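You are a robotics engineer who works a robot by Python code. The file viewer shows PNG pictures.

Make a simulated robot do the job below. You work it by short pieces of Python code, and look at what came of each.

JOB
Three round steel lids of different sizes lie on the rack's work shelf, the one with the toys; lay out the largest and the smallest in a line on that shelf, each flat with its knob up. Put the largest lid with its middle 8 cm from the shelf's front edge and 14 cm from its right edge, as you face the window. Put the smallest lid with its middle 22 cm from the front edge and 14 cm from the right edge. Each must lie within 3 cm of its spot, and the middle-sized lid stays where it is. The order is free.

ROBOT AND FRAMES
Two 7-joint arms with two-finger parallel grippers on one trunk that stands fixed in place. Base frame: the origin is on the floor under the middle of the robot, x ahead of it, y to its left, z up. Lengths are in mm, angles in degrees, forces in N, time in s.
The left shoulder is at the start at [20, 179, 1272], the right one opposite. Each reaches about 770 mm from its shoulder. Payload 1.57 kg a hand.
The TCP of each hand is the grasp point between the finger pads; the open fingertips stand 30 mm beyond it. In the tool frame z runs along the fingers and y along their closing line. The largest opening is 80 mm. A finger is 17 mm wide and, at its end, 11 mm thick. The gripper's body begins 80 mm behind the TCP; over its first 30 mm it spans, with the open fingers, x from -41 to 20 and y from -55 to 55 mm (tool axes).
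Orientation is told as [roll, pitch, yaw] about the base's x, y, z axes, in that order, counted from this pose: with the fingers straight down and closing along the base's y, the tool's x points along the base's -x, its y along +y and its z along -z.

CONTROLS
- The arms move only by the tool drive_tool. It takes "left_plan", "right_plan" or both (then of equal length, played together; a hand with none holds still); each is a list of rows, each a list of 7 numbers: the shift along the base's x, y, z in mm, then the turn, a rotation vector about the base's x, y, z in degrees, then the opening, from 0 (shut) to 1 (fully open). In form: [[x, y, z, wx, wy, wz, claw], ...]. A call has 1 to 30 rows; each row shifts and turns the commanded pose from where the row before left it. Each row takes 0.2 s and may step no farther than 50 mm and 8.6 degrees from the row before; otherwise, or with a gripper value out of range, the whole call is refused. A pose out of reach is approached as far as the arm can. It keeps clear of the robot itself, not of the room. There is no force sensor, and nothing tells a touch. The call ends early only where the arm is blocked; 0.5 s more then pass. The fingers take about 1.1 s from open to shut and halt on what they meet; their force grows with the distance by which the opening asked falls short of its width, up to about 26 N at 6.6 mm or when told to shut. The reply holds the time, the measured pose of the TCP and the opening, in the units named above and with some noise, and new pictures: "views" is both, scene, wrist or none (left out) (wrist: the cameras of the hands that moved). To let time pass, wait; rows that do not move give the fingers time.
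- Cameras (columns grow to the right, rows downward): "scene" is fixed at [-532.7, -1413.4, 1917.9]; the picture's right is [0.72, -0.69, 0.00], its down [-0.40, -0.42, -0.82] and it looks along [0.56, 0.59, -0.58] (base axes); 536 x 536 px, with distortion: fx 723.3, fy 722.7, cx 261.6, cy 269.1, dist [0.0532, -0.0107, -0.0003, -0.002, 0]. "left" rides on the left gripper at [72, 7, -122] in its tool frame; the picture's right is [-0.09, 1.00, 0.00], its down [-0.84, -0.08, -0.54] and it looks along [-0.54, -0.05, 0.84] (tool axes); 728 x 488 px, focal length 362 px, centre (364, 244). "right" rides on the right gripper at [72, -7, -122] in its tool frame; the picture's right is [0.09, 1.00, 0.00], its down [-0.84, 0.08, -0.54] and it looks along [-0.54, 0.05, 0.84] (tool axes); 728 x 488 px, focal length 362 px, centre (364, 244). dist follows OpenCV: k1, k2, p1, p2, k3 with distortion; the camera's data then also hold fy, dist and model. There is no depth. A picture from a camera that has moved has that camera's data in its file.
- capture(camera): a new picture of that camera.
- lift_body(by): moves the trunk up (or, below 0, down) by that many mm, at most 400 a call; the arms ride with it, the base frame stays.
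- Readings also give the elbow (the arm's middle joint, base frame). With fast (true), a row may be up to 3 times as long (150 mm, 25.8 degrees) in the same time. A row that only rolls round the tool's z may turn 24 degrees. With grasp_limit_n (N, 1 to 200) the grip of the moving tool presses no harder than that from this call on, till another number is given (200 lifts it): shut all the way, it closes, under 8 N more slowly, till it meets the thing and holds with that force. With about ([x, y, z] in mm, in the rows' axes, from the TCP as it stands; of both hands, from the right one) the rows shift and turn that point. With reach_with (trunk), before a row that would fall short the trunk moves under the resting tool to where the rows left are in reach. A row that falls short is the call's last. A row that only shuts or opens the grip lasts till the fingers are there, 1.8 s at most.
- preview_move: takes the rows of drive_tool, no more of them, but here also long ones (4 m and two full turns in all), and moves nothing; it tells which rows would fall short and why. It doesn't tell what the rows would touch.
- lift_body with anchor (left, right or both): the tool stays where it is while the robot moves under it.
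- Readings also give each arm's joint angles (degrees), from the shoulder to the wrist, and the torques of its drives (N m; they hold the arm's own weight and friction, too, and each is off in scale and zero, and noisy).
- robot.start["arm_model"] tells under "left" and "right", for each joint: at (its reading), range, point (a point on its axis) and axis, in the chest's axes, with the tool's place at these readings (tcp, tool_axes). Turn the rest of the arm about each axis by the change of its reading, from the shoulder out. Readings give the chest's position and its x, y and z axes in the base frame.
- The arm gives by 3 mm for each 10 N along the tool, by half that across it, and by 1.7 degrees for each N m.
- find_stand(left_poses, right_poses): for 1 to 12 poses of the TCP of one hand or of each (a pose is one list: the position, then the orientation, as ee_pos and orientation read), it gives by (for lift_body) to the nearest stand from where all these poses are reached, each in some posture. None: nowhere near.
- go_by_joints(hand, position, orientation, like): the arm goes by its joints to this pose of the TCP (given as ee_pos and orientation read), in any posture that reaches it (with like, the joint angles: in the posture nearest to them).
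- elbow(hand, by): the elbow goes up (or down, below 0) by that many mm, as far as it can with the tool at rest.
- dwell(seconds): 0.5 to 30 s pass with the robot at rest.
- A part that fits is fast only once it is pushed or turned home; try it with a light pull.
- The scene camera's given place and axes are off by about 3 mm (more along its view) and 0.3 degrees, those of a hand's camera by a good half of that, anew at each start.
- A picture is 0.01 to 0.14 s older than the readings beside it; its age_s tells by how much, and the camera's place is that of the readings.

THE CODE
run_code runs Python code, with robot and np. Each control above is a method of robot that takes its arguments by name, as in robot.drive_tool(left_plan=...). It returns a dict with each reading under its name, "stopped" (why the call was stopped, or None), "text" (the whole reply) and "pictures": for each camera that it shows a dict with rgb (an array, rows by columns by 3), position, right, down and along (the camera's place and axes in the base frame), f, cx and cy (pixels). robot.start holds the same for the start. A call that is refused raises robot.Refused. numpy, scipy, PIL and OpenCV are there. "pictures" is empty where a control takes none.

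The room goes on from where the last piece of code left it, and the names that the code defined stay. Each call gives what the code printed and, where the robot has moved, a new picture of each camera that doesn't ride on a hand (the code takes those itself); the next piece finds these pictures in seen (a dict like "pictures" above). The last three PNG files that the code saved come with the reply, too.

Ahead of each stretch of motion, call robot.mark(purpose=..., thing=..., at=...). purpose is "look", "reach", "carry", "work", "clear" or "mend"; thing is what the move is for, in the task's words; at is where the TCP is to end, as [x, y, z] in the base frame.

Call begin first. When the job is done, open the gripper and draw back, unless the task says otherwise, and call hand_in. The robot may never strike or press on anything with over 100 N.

Request:
begin()

```text
The code runs in /workdir/runs/start0.
time: 0.0
left_ee_pos: [399.8, -29.6, 1208.9]
left_orientation: [0.0, 0.0, 0.0]
left_grip_width: 80.0
left_joint angles: [95.5, 9.4, -67.9, 82.8, -87.1, 113.4, -104.9]
left_joint torques: [8.84, -0.89, 4.89, -1.7, 0.0, 0.03, -0.16]
left_elbow: [306.3, 200.6, 1311.4]
right_ee_pos: [285.6, -318.0, 1202.1]
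right_orientation: [-0.1, 0.0, 0.0]
right_grip_width: 80.0
right_joint angles: [0.7, 114.4, 14.1, 119.7, 118.3, -90.0, 32.6]
right_joint torques: [5.4, 8.38, 4.6, -1.48, -0.11, -0.07, 0.04]
right_elbow: [46.7, -440.9, 1397.7]
trunk travel left (down, up): [-325.0, 245.0]
chest position: [-0.9, 0.3, 1271.0]
chest axes: [[1.0, 0.0002, 0.0], [-0.0002, 1.0, 0.0], [0.0, 0.0, 1.0]]
at 0 s; pictures: scene
```

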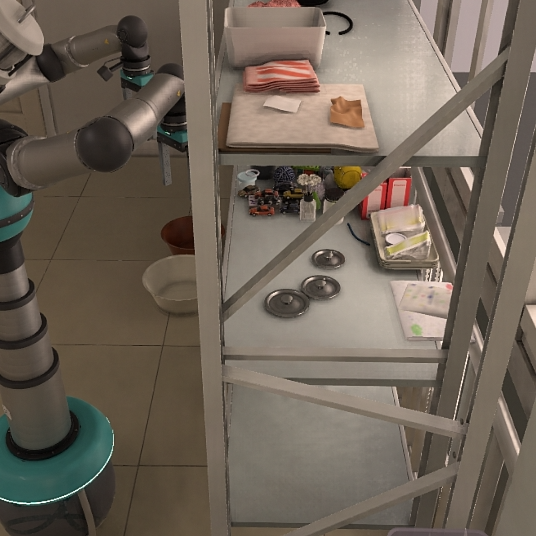

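```python
from PIL import Image
import cv2, json
print({k:(v if k not in('pictures',) else list(v.keys())) for k,v in robot.start.items()})
P={}
for c in ['scene','left','right']:
    r=robot.capture(camera=c)
    p=r['pictures'][c]; P[c]=p
    print(c,{k:v for k,v in p.items() if k!='rgb'})
Image.fromarray(P['scene']['rgb']).resize((1608,1608),Image.LANCZOS).save('s.png')
Image.fromarray(P['left']['rgb']).save('l.png')
Image.fromarray(P['right']['rgb']).save('r.png')
```

```text
{'stopped': None, 'text': 'time: 0.0\nleft_ee_pos: [399.8, -29.6, 1208.9]\nleft_orientation: [0.0, 0.0, 0.0]\nleft_grip_width: 80.0\nleft_joint angles: [95.5, 9.4, -67.9, 82.8, -87.1, 113.4, -104.9]\nleft_joint torques: [8.84, -0.89, 4.89, -1.7, 0.0, 0.03, -0.16]\nleft_elbow: [306.3, 200.6, 1311.4]\nright_ee_pos: [285.6, -318.0, 1202.1]\nright_orientation: [-0.1, 0.0, 0.0]\nright_grip_width: 80.0\nright_joint angles: [0.7, 114.4, 14.1, 119.7, 118.3, -90.0, 32.6]\nright_joint torques: [5.4, 8.38, 4.6, -1.48, -0.11, -0.07, 0.04]\nright_elbow: [46.7, -440.9, 1397.7]\ntrunk travel left (down, up): [-325.0, 245.0]\nchest position: [-0.9, 0.3, 1271.0]\nchest axes: [[1.0, 0.0002, 0.0], [-0.0002, 1.0, 0.0], [0.0, 0.0, 1.0]]', 'time': 0.0, 'left_ee_pos': [399.8, -29.6, 1208.9], 'left_orientation': [0.0, 0.0, 0.0], 'left_grip_width': 80.0, 'left_joint angles': [95.5, 9.4, -67.9, 82.8, -87.1, 113.4, -104.9], 'left_joint torques': [8.84, -0.89, 4.89, -1.7, 0.0, 0.03, -0.16], 'left_elbow': [306.3, 200.6, 1311.4], 'right_ee_pos': [285.6, -318.0, 1202.1], 'right_orientation': [-0.1, 0.0, 0.0], 'right_grip_width': 80.0, 'right_joint angles': [0.7, 114.4, 14.1, 119.7, 118.3, -90.0, 32.6], 'right_joint torques': [5.4, 8.38, 4.6, -1.48, -0.11, -0.07, 0.04], 'right_elbow': [46.7, -440.9, 1397.7], 'trunk travel left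 (down, up)': [-325.0, 245.0], 'chest position': [-0.9, 0.3, 1271.0], 'chest axes': [[1.0, 0.0002, 0.0], [-0.0002, 1.0, 0.0], [0.0, 0.0, 1.0]], 'pictures': ['scene', 'right', 'left'], 'arm_model': {'left': {'at': [95.53, 9.4, -67.94, 82.83, -87.13, 113.41, -104.88], 'range': [[-66.0, 170.0], [-23.0, 147.0], [-147.0, 147.0], [2.0, 144.0], [-164.0, 164.0], [-115.0, 115.0], [-172.0, 172.0]], 'point': [[20.0, 113.2, 0.0], [20.0, 179.2, 0.0], [105.8, 193.5, 8.3], [309.2, 200.9, 38.7], [356.7, 132.4, 74.2], [399.8, -29.6, 146.8], [399.8, -29.6, 91.8]], 'axis': [[0.0, -1.0, 0.0], [-0.0963, 0.0, 0.9953], [-0.982, -0.1633, -0.0951], [0.1504, -0.3706, -0.9165], [-0.2362, 0.8868, -0.3973], [0.9663, 0.2573, -0.0002], [0.0002, 0.0, 1.0]], 'slides': [False, False, False, False, False, False, False], 'tcp': [399.8, -29.6, -63.2], 'tool_axes': [[-1.0, -0.0005, 0.0002], [-0.0005, 1.0, 0.0], [-0.0002, 0.0, -1.0]]}, 'right': {'at': [0.72, 114.35, 14.13, 119.69, 118.31, -89.97, 32.58], 'range': [[-66.0, 170.0], [-23.0, 147.0], [-147.0, 147.0], [2.0, 144.0], [-164.0, 164.0], [-115.0, 115.0], [-172.0, 172.0]], 'point': [[20.0, -113.2, 0.0], [20.0, -179.2, 0.0], [19.5, -258.8, 36.0], [45.9, -441.7, 126.7], [131.8, -416.3, 140.1], [285.8, -317.9, 140.0], [285.8, -317.9, 85.0]], 'axis': [[0.0, -1.0, 0.0], [-0.9999, 0.0, -0.0126], [-0.0052, -0.911, 0.4123], [-0.2552, 0.3998, 0.8803], [0.8425, 0.5387, -0.0004], [0.5387, -0.8425, 0.0001], [0.0001, -0.0001, -1.0]], 'slides': [False, False, False, False, False, False, False], 'tcp': [285.8, -317.9, -70.0], 'tool_axes': [[-1.0, -0.0002, -0.0001], [-0.0002, 1.0, -0.0001], [0.0001, -0.0001, -1.0]]}}}
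scene {'position': array([ -532.7, -1413.4,  1917.9]), 'right': array([ 0.7227, -0.6912,  0.    ]), 'down': array([-0.3993, -0.4175, -0.8162]), 'along': array([ 0.5642,  0.5899, -0.5777]), 'f': 723.3, 'cx': 261.6, 'cy': 269.1, 'fy': 722.7, 'dist': array([ 0.0532, -0.0107, -0.0003, -0.002 ,  0.    ]), 'model': 'radial', 'age_s': 0.068}
left {'position': array([ 329.7,  -20.9, 1329.4]), 'right': array([9.250e-02, 9.957e-01, 7.000e-04]), 'down': array([ 0.8362, -0.078 ,  0.5429]), 'along': array([ 0.5407, -0.0496, -0.8398]), 'f': 362.5, 'cx': 364.0, 'cy': 244.0, 'age_s': 0.026}
right {'position': array([ 213.6, -324.3, 1323.3]), 'right': array([-0.0919,  0.9958,  0.001 ]), 'down': array([0.8371, 0.0768, 0.5417]), 'along': array([ 0.5393,  0.0506, -0.8406]), 'f': 362.5, 'cx': 364.0, 'cy': 244.0, 'age_s': 0.022}
at 0 s; pictures: s.png, l.png, r.png
```

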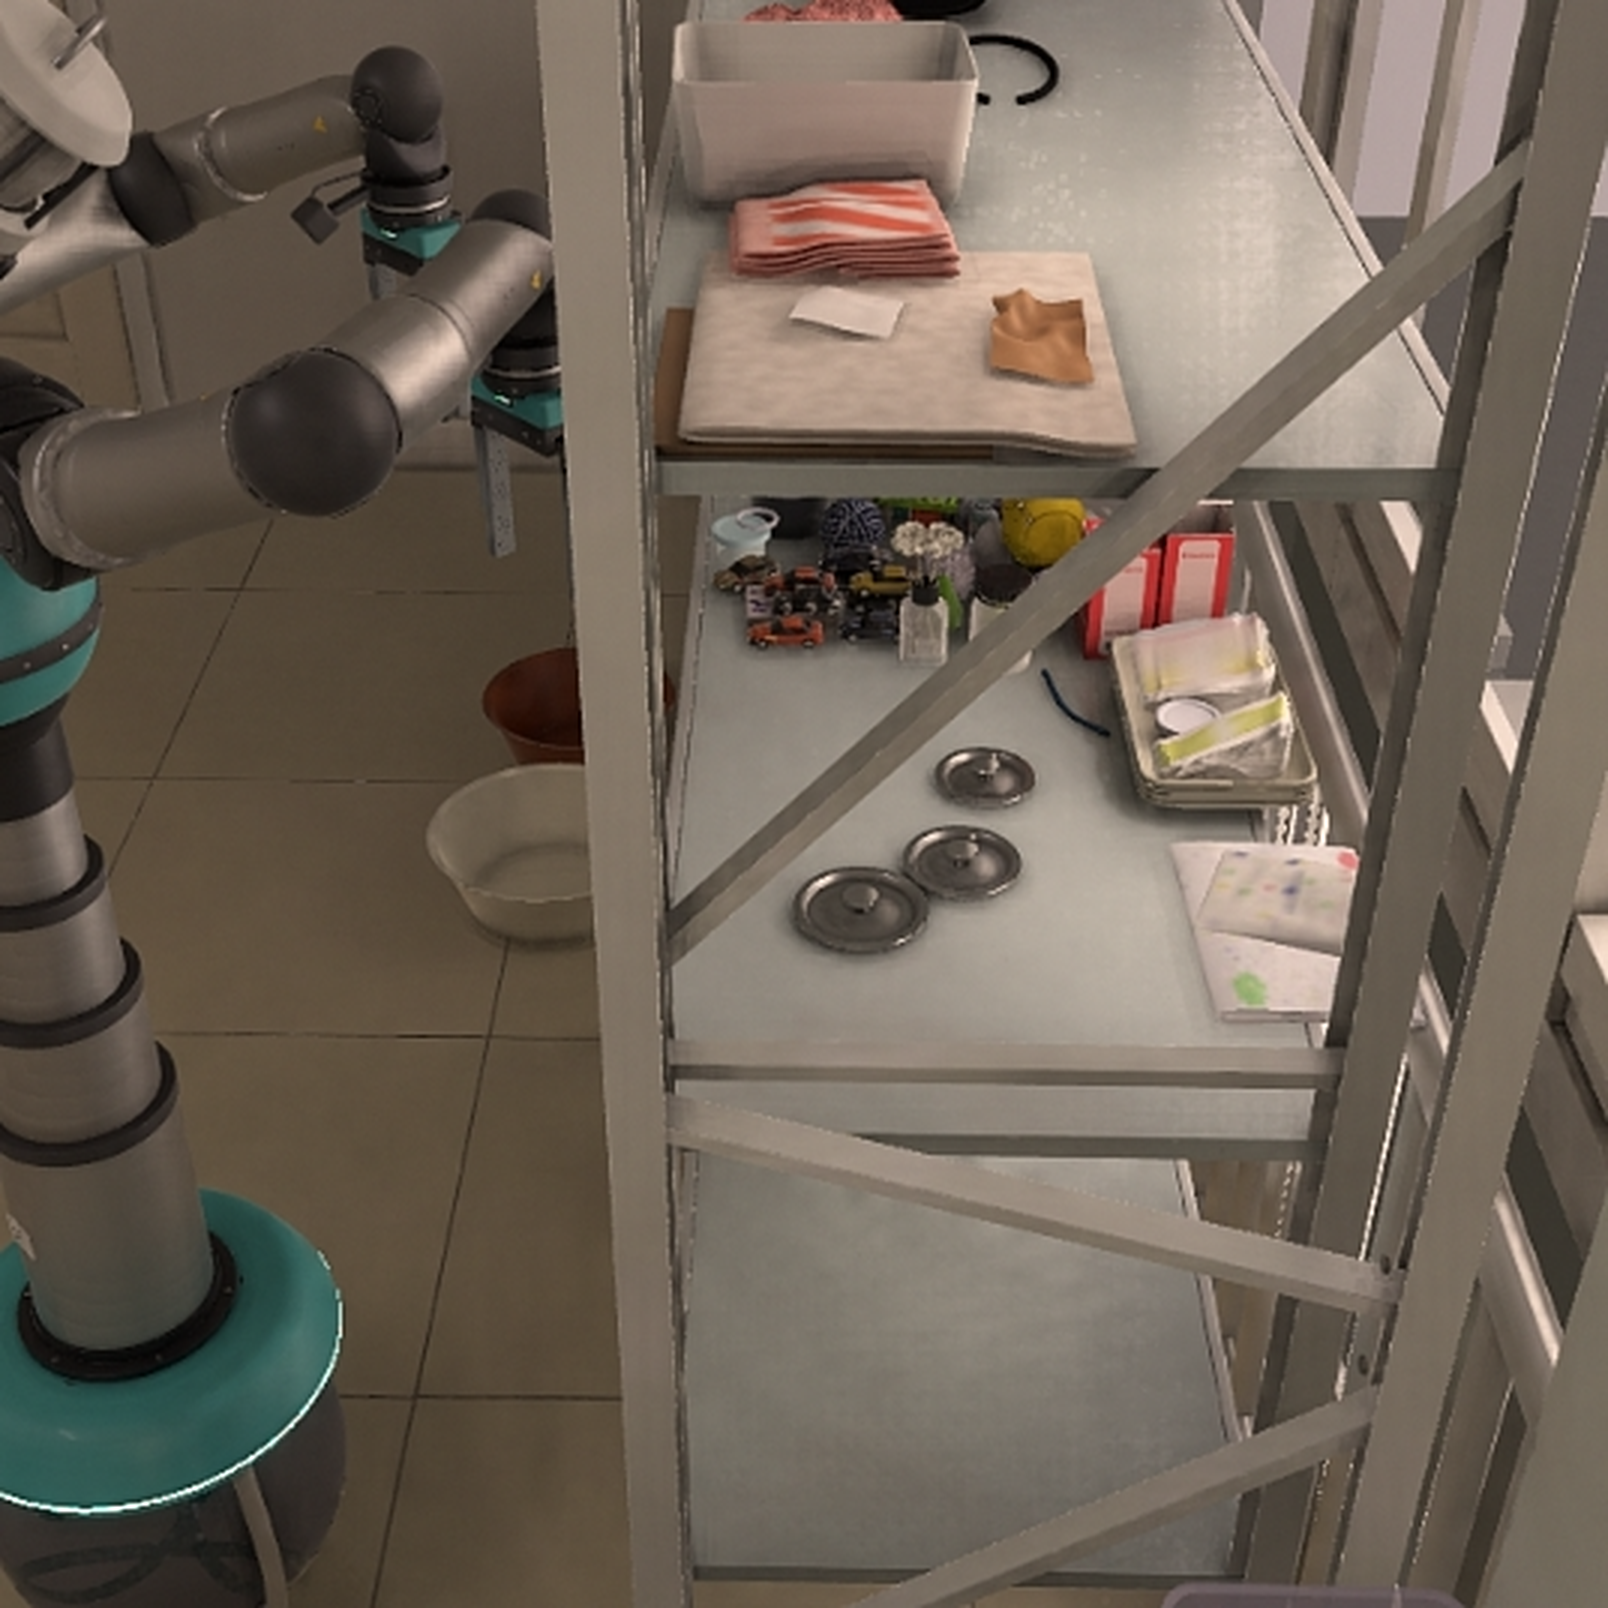

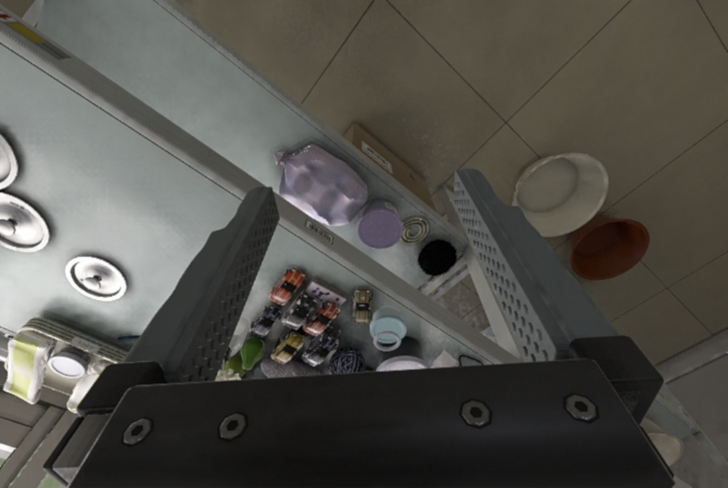

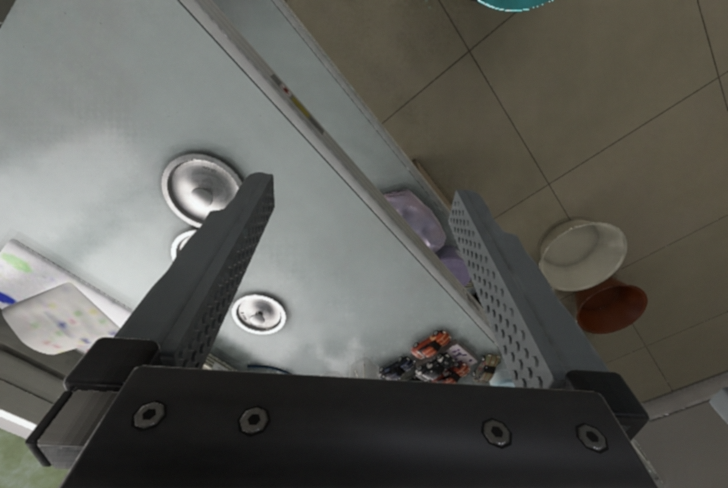

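```python
def ray(p,u,v):
    if 'dist' in p and p.get('dist') is not None:
        K=np.array([[p['f'],0,p['cx']],[0,p.get('fy',p['f']),p['cy']],[0,0,1]])
        x,y=cv2.undistortPoints(np.array([[[u,v]]],float),K,np.array(p['dist'],float))[0,0]
    else:
        x=(u-p['cx'])/p['f'];y=(v-p['cy'])/p['f']
    d=x*np.array(p['right'])+y*np.array(p['down'])+np.array(p['along'])
    return np.array(p['position'],float),d/np.linalg.norm(d)
def proj(p,X):
    X=np.atleast_2d(np.array(X,float))-p['position']
    c=np.stack([X@p['right'],X@p['down'],X@p['along']],1)
    if 'dist' in p and p.get('dist') is not None:
        K=np.array([[p['f'],0,p['cx']],[0,p.get('fy',p['f']),p['cy']],[0,0,1]])
        return cv2.projectPoints(c,np.zeros(3),np.zeros(3),K,np.array(p['dist'],float))[0][:,0]
    return np.stack([p['f']*c[:,0]/c[:,2]+p['cx'],p['f']*c[:,1]/c[:,2]+p['cy']],1)
def onz(p,u,v,z):
    o,d=ray(p,u,v);return o+d*(z-o[2])/d[2]
def tri(obs):
    A=np.zeros((3,3));b=np.zeros(3);R=[]
    for p,u,v in obs:
        o,d=ray(p,u,v);M=np.eye(3)-np.outer(d,d);A+=M;b+=M@o;R.append((o,M))
    X=np.linalg.solve(A,b)
    return X,[round(float(np.linalg.norm(M@(X-o))),1) for o,M in R]
def crop(p,x0,y0,x1,y1,s,name,grid=10):
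    from PIL import ImageDraw
    im=Image.fromarray(p['rgb'][y0:y1,x0:x1]).resize(((x1-x0)*s,(y1-y0)*s),Image.BICUBIC)
    d=ImageDraw.Draw(im)
    for x in range((x0//grid+1)*grid,x1,grid):
        X=(x-x0+.5)*s; d.line([(X,0),(X,8)],fill=(255,255,0)); d.text((X+2,8),str(x),fill=(255,255,0))
    for y in range((y0//grid+1)*grid,y1,grid):
        Y=(y-y0+.5)*s; d.line([(0,Y),(8,Y)],fill=(255,255,0)); d.text((10,Y-5),str(y),fill=(255,255,0))
    im.save(name); return im
crop(P['scene'],250,235,360,330,10,'a.png')
crop(P['left'],0,110,150,320,6,'b.png')
crop(P['right'],140,130,310,350,6,'c.png')
```

```text
at 0 s; pictures: a.png, b.png, c.png
```

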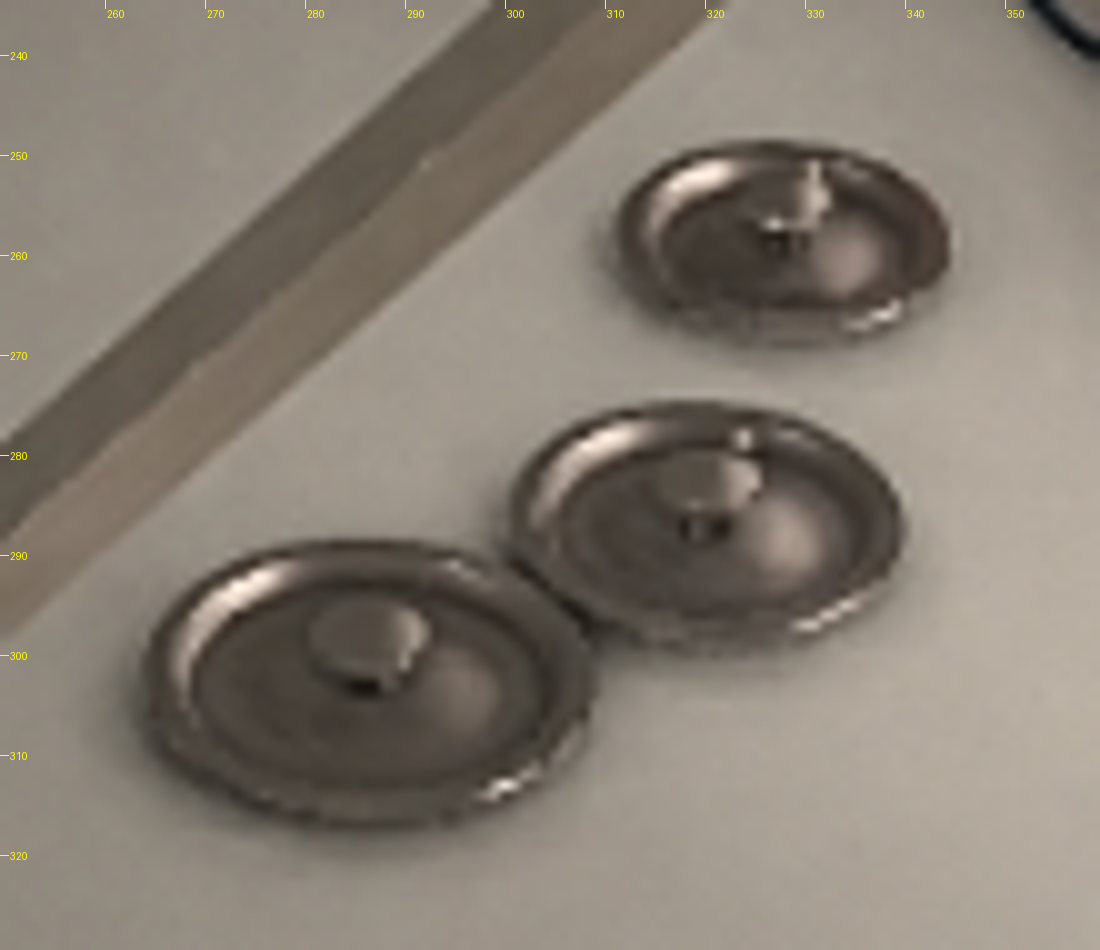

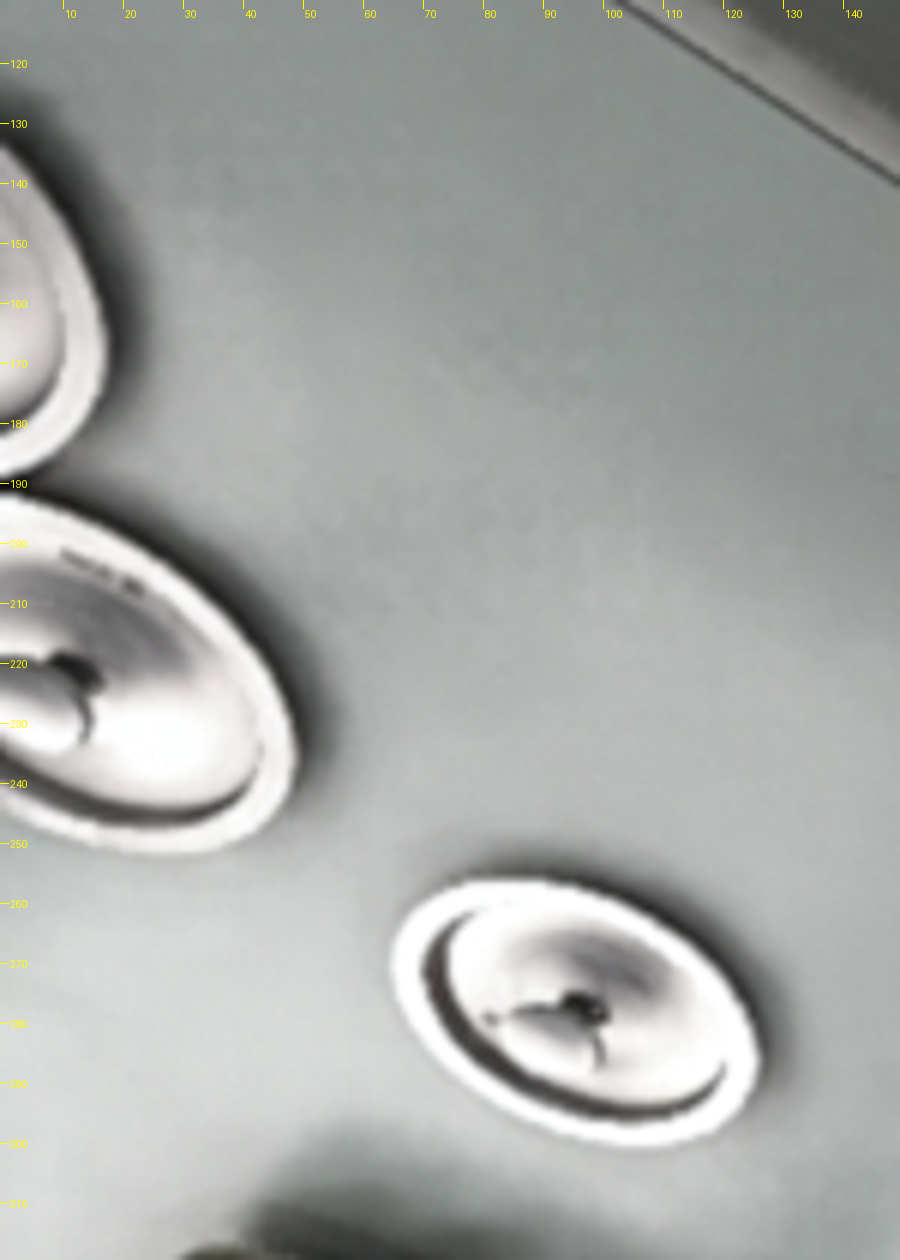

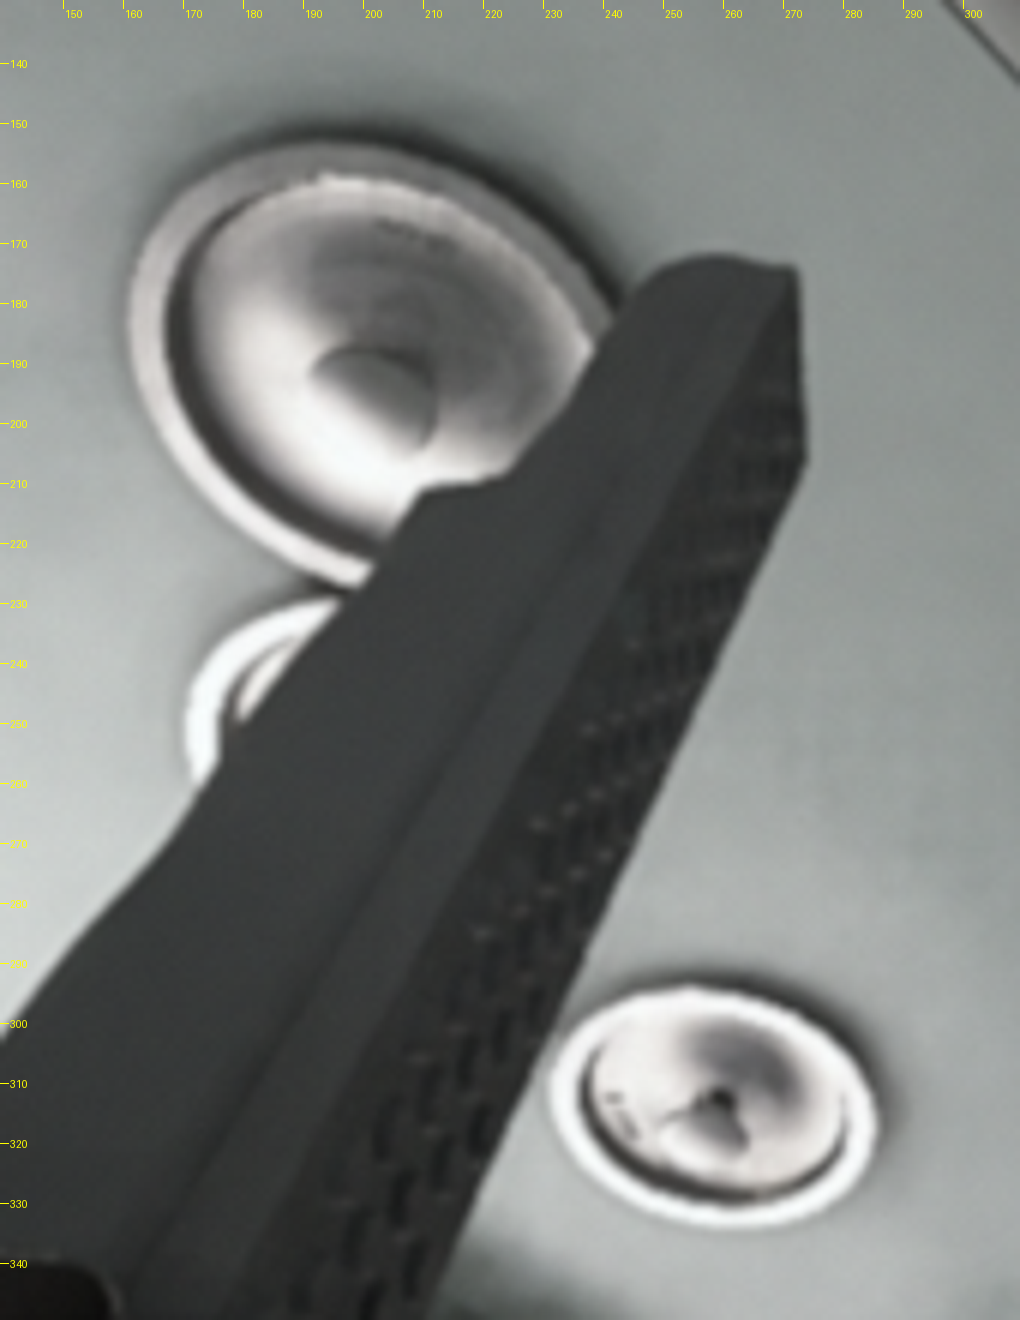

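```python
from scipy.optimize import least_squares
def cv(pts,x0,y0,s): return [(x0+x/s-.5,y0+y/s-.5) for x,y in pts]
S,L,R=P['scene'],P['left'],P['right']
def fitc(obs,x0):
    def res(q):
        out=[]
        for p,pts in obs:
            t=np.linspace(0,2*np.pi,1441)
            uv=proj(p,np.stack([q[0]+q[3]*np.cos(t),q[1]+q[3]*np.sin(t),q[2]+0*t],1))
            c=proj(p,q[:3])[0]
            for pt in pts:
                pt=np.array(pt);d=np.linalg.norm(uv-pt,axis=1);i=d.argmin()
                tg=uv[(i+1)%1440]-uv[i-1 if i else 1439];n=np.array([tg[1],-tg[0]]);n/=np.linalg.norm(n)
                out.append(n@(pt-uv[i]))
        return np.array(out)
    r=least_squares(res,x0,diff_step=1e-4);return r.x.round(1),np.sqrt(np.mean(r.fun**2)).round(2)
sm=[(S,cv([(615,235),(680,157),(775,141),(880,165),(951,245),(900,320),(790,343),(680,320)],250,235,10)),
    (L,cv([(391,965),(430,897),(510,879),(620,902),(720,975),(758,1060),(720,1125),(640,1146),(520,1115),(430,1045)],0,110,6)),
    (R,cv([(550,1090),(595,1015),(690,986),(800,1015),(877,1120),(835,1200),(735,1226),(620,1190)],140,130,6))]
md=[(S,cv([(508,520),(570,430),(690,401),(820,425),(905,520),(850,620),(720,652),(600,625)],250,235,10)),
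    (L,cv([(2,494),(120,535),(230,620),(297,750),(260,825),(170,853),(60,835)],0,110,6)),
    (R,cv([(335,600),(250,622),(195,680),(186,730)],140,130,6))]
lg=[(S,cv([(143,680),(210,575),(360,540),(500,565),(598,680),(530,785),(370,827),(220,790)],250,235,10)),
    (L,cv([(2,148),(65,225),(106,350),(75,430),(2,475)],0,110,6)),
    (R,cv([(128,320),(170,200),(330,142),(480,185),(600,305),(170,455),(260,545),(345,588)],140,130,6))]
for n,o in [('sm',sm),('md',md),('lg',lg)]:
    X,_=tri([(o[0][0],*np.mean(o[0][1],0)),(o[2][0],*np.mean(o[2][1],0))])
    print(n,X.round(),fitc(o,[*X,45]), 'hand only',fitc(o[1:],[*X,45]))
print('knob sm',tri([(S,328,253.5),(L,90,284),(R,256.5,318.5)]))
print('knob lg',tri([(S,286.2,297.7),(R,201.5,197.5)]))
crop(S,200,320,480,410,5,'a.png')
crop(R,0,0,380,260,4,'b.png',20)
crop(L,0,0,420,300,4,'c.png',20)
```

```text
sm [ 622. -452.  900.] (array([ 630.4, -453.1,  899.6,   42.8]), np.float64(2.12)) hand only (array([ 630.3, -451.9,  902. ,   42.4]), np.float64(0.4))
md [ 487. -541.  921.] (array([ 526. , -520.7,  899.3,   47.1]), np.float64(2.25)) hand only (array([ 527.5, -520.7,  900.8,   47.1]), np.float64(0.47))
lg [ 409. -516.  910.] (array([ 425.7, -509.4,  899.7,   52.6]), np.float64(2.27)) hand only (array([ 426.8, -508.6,  901.6,   52.6]), np.float64(0.57))
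knob sm (array([ 624.11022918, -450.37277631,  913.75856555]), [7.4, 4.4, 3.4])
knob lg (array([ 420.84081166, -504.73669222,  911.43644625]), [6.2, 6.2])
at 0 s; pictures: a.png, b.png, c.png
```

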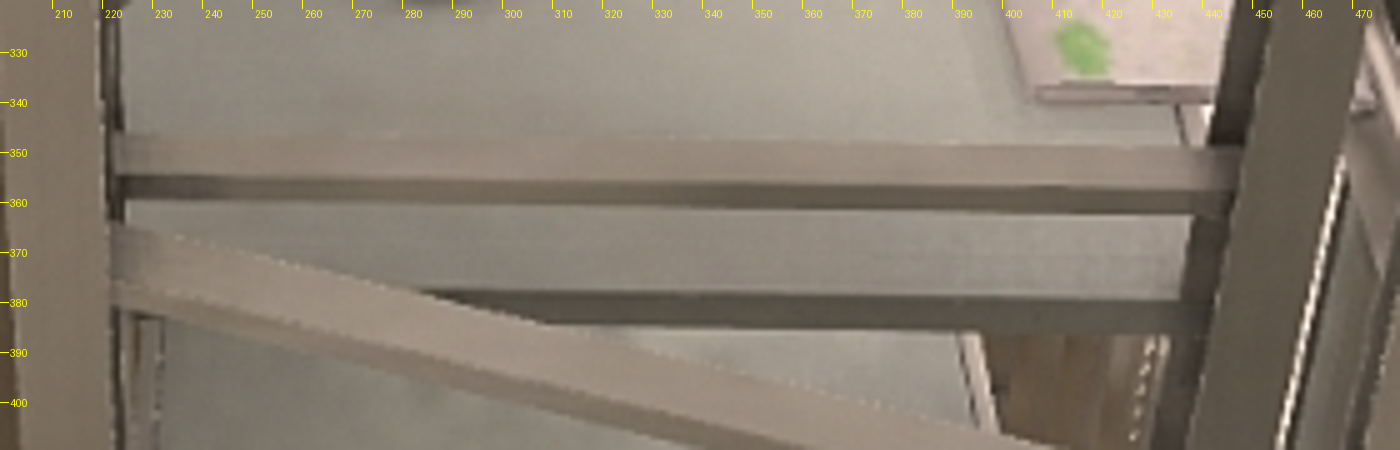

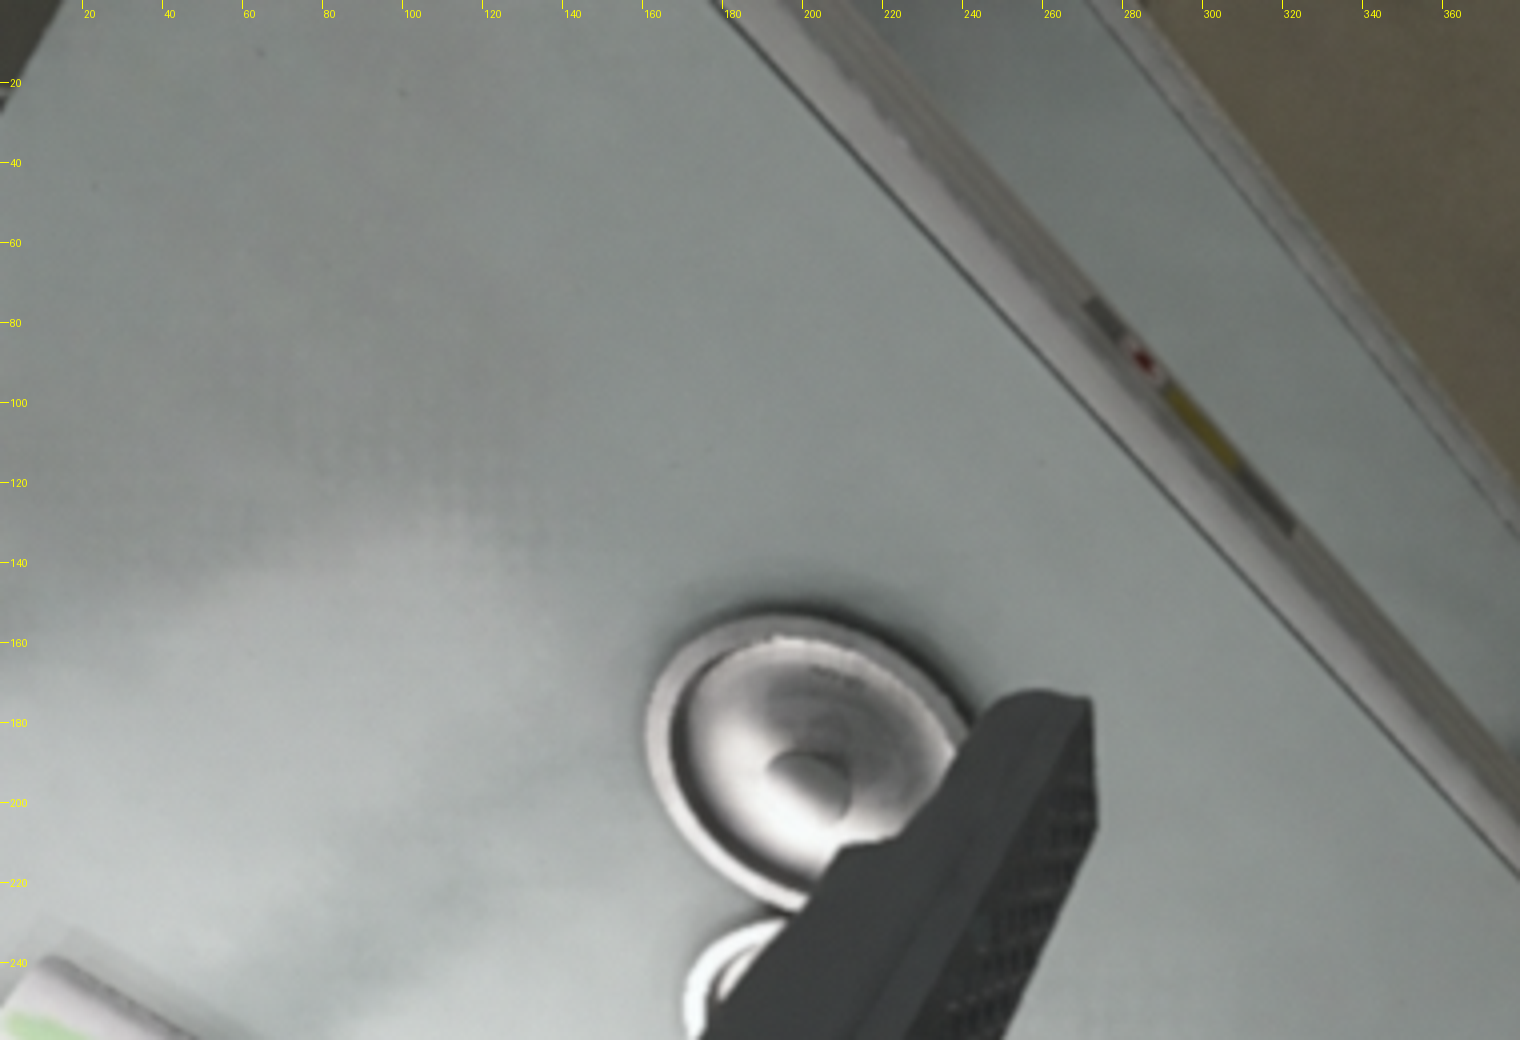

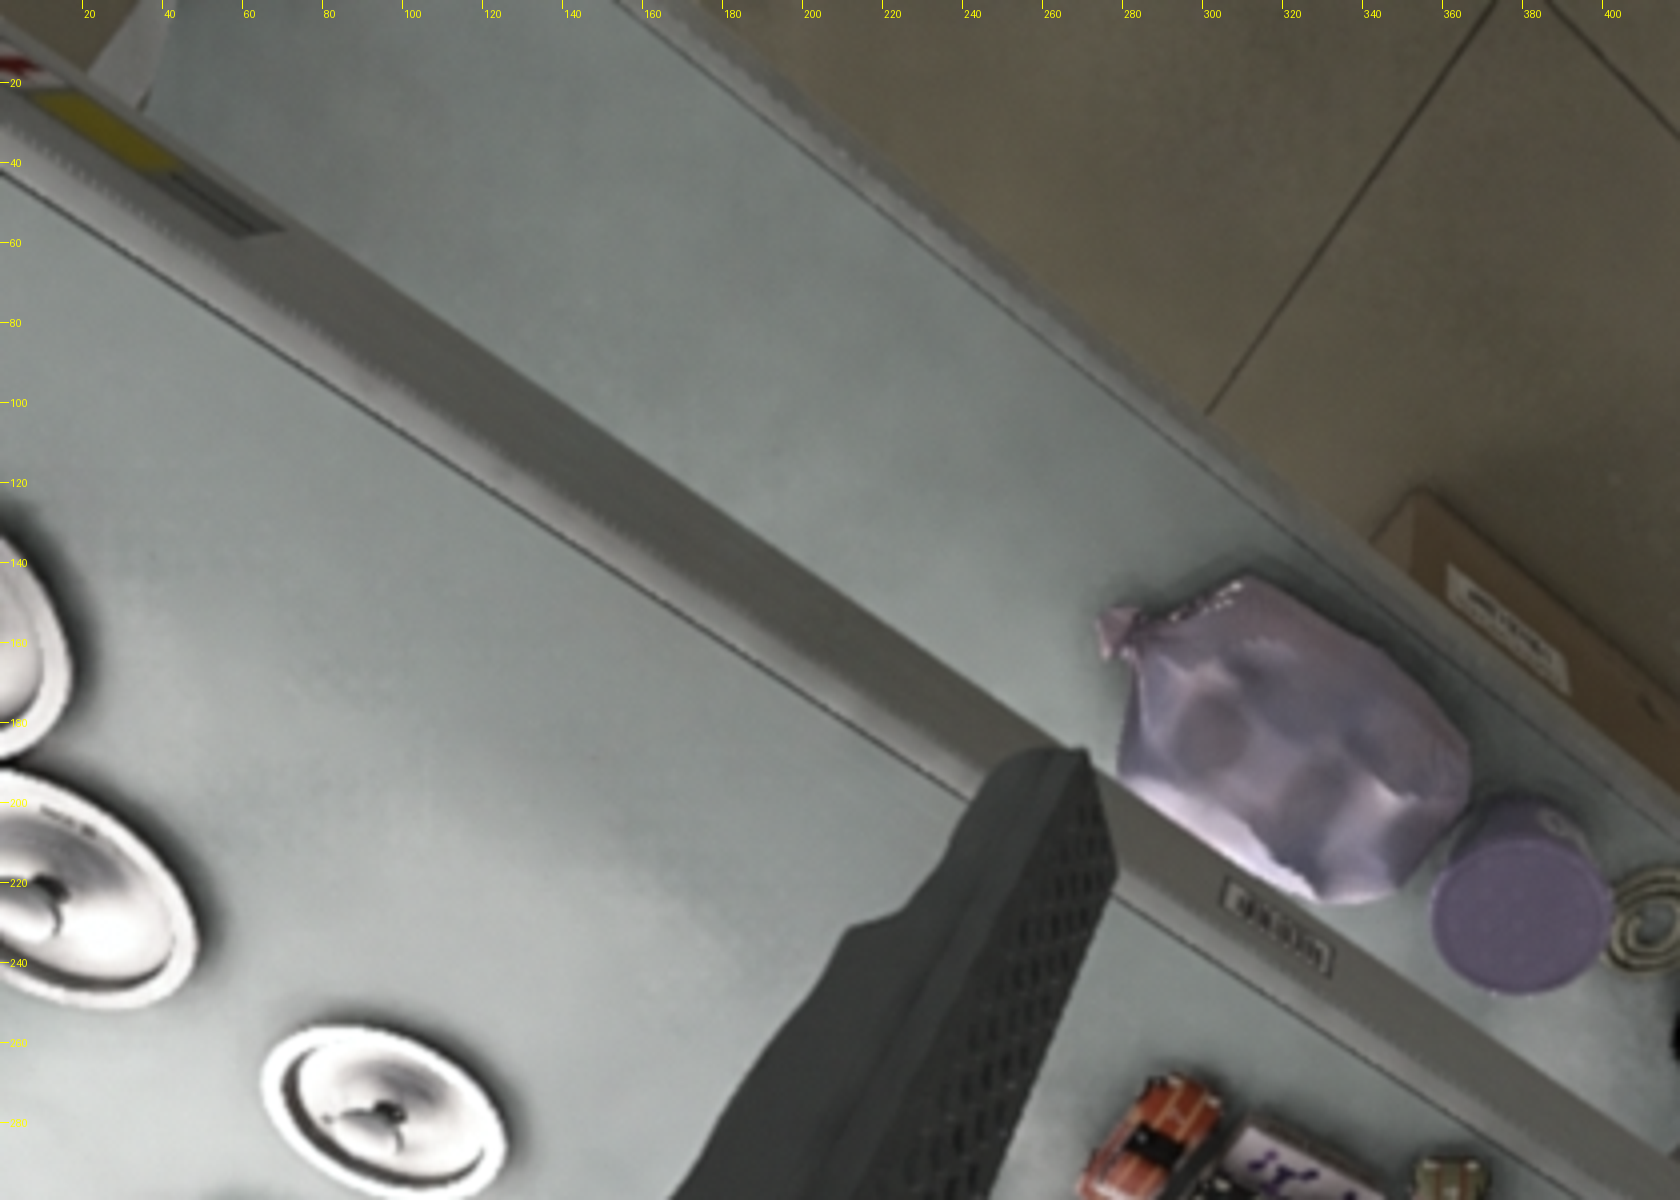

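```python
from scipy.spatial.transform import Rotation as Rot
# front groove line
gR=cv([(712,2),(1100,420),(1518,878)],0,0,4); gL=cv([(2,172),(500,497),(960,796),(1570,1195)],0,0,4)
eR=cv([(775,2),(1150,420),(1518,822)],0,0,4); eL=cv([(2,122),(500,447),(960,745)],0,0,4)
for z in (885,890,895,900):
    for nm,a,b in (('groove',gR,gL),('edge',eR,eL)):
        A=np.array([onz(R,*u,z) for u in a]);B=np.array([onz(L,*u,z) for u in b])
        def ln(A):
            c=A[:,:2].mean(0);d=np.linalg.svd(A[:,:2]-c)[2][0];d*=np.sign(d[0]);return np.degrees(np.arctan2(d[1],d[0])).round(2)
        n=np.array([.7071,-.7071])
        print(z,nm,ln(A),ln(B),ln(np.vstack([A,B])),(A[:,:2]@n).round(1),(B[:,:2]@n).round(1))
# scene correction
lids={'sm':[630.3,-451.9,902.,42.4],'md':[527.5,-520.7,900.8,47.1],'lg':[426.8,-508.6,901.6,52.6]}
def corr(p,w):
    q=dict(p);M=Rot.from_rotvec(np.radians(w)).as_matrix()
    for k in('right','down','along'):q[k]=M@p[k]
    return q
def rs(w):
    q=corr(S,w[0]*S['right']+w[1]*S['down']);o=[]
    for k,ob in(('sm',sm),('md',md),('lg',lg)):
        for pt in ob[0][1]:
            X=onz(q,*pt,lids[k][2]);o.append(np.linalg.norm(X[:2]-lids[k][:2])-lids[k][3])
    return o
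r=least_squares(rs,[0,0]);print(r.x,np.std(r.fun))
S2=corr(S,r.x[0]*S['right']+r.x[1]*S['down'])
print('knob sm',tri([(S2,328,253.5),(L,90,284),(R,256.5,318.5)]))
print('knob lg',tri([(S2,286.2,297.7),(R,201.5,197.5)]))
for z in(890,895,900):
    print(z,[onz(S2,*u,z).round() for u in cv([(430,289),(800,294),(1175,299)],200,320,5)], [onz(R,*u,z).round() for u in cv([(62,2),(2,98)],0,0,4)])
```

```text
885 groove 44.95 44.98 44.84 [518.3 517.6 518.5] [520.  520.1 519.8 520.2]
885 edge 45.2 45.77 45.43 [506.1 506.5 505.1] [507.1 505.6 503.3]
890 groove 44.95 44.98 44.95 [516.7 516.  516.9] [516.9 517.  516.7 517.2]
890 edge 45.2 45.77 45.57 [504.7 505.1 503.7] [504.2 502.7 500.4]
895 groove 44.95 44.98 45.06 [515.1 514.5 515.3] [513.9 514.  513.7 514.1]
895 edge 45.2 45.77 45.73 [503.2 503.6 502.3] [501.2 499.8 497.5]
900 groove 44.95 44.98 45.17 [513.5 512.9 513.7] [510.8 510.9 510.6 511. ]
900 edge 45.2 45.77 45.89 [501.8 502.2 500.9] [498.3 496.9 494.7]
[0.28255971 0.34818033] 1.606015907807652
knob sm (array([ 629.35714509, -452.53583699,  914.62907449]), [1.8, 0.5, 1.5])
knob lg (array([ 426.26350852, -506.5319031 ,  914.51963043]), [0.2, 0.2])
890 [array([ 257., -671.,  890.]), array([ 364., -777.,  890.]), array([ 472., -884.,  890.])] [array([ 237., -669.,  890.]), array([ 259., -693.,  890.])]
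895 [array([ 254., -675.,  895.]), array([ 360., -780.,  895.]), array([ 467., -887.,  895.])] [array([ 236., -665.,  895.]), array([ 259., -689.,  895.])]
900 [array([ 250., -678.,  900.]), array([ 356., -783.,  900.]), array([ 462., -889.,  900.])] [array([ 236., -661.,  900.]), array([ 258., -685.,  900.])]
at 0 s; pictures: none, as the robot has not moved
```

```python
s2=np.sqrt(.5)
def toR(X): X=np.array(X,float);return np.stack([(X[...,0]-X[...,1])*s2,(X[...,0]+X[...,1])*s2,X[...,2]],-1)
def toB(A): A=np.array(A,float);return np.stack([(A[...,0]+A[...,1])*s2,(-A[...,0]+A[...,1])*s2,A[...,2]],-1)
def onb(p,u,v,b):
    o,d=ray(p,u,v);o=toR(o);d=toR(d);return o+d*(b-o[1])/d[1]
def ona(p,u,v,a):
    o,d=ray(p,u,v);o=toR(o);d=toR(d);return o+d*(a-o[0])/d[0]
print('cam',toR(S['position']))
for nm,(x,y) in dict(up_top=(1300,467),up_bot=(1300,498),up_top_l=(700,462),up_bot_l=(700,494),hb_top=(1000,1043),hb_mid=(1000,1070),hb_bot=(1000,1083),post_l=(585,800),post_r=(660,800),post_l2=(548,150),post_r2=(630,150),sh_top=(1000,1137),sh_bot=(1000,1153)).items():
    print(nm,[onb(S2,x/3-.5,y/3-.5,b).round() for b in(-292,-320,-350)])
crop(S,160,0,300,200,7,'a.png')
crop(S,180,200,300,400,7,'b.png')
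crop(S,380,0,536,200,7,'c.png')
```

```text
cam [  622.74894219 -1376.10050687  1917.9       ]
up_top [array([ 886., -292., 1391.]), array([ 879., -320., 1404.]), array([ 872., -350., 1419.])]
up_bot [array([ 889., -292., 1372.]), array([ 882., -320., 1386.]), array([ 875., -350., 1401.])]
up_top_l [array([ 559., -292., 1390.]), array([ 560., -320., 1404.]), array([ 562., -350., 1418.])]
up_bot_l [array([ 558., -292., 1371.]), array([ 560., -320., 1385.]), array([ 562., -350., 1400.])]
hb_top [array([ 748., -292.,  973.]), array([ 745., -320.,  997.]), array([ 741., -350., 1023.])]
hb_mid [array([ 749., -292.,  949.]), array([ 746., -320.,  974.]), array([ 743., -350., 1001.])]
hb_bot [array([ 750., -292.,  937.]), array([ 747., -320.,  963.]), array([ 743., -350.,  990.])]
post_l [array([ 484., -292., 1163.]), array([ 488., -320., 1183.]), array([ 491., -350., 1204.])]
post_r [array([ 530., -292., 1164.]), array([ 532., -320., 1183.]), array([ 535., -350., 1204.])]
post_l2 [array([ 486., -292., 1560.]), array([ 489., -320., 1570.]), array([ 493., -350., 1579.])]
post_r2 [array([ 527., -292., 1561.]), array([ 530., -320., 1570.]), array([ 532., -350., 1580.])]
sh_top [array([ 753., -292.,  888.]), array([ 750., -320.,  915.]), array([ 746., -350.,  943.])]
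sh_bot [array([ 754., -292.,  873.]), array([ 750., -320.,  900.]), array([ 747., -350.,  929.])]
at 0 s; pictures: a.png, b.png, c.png
```

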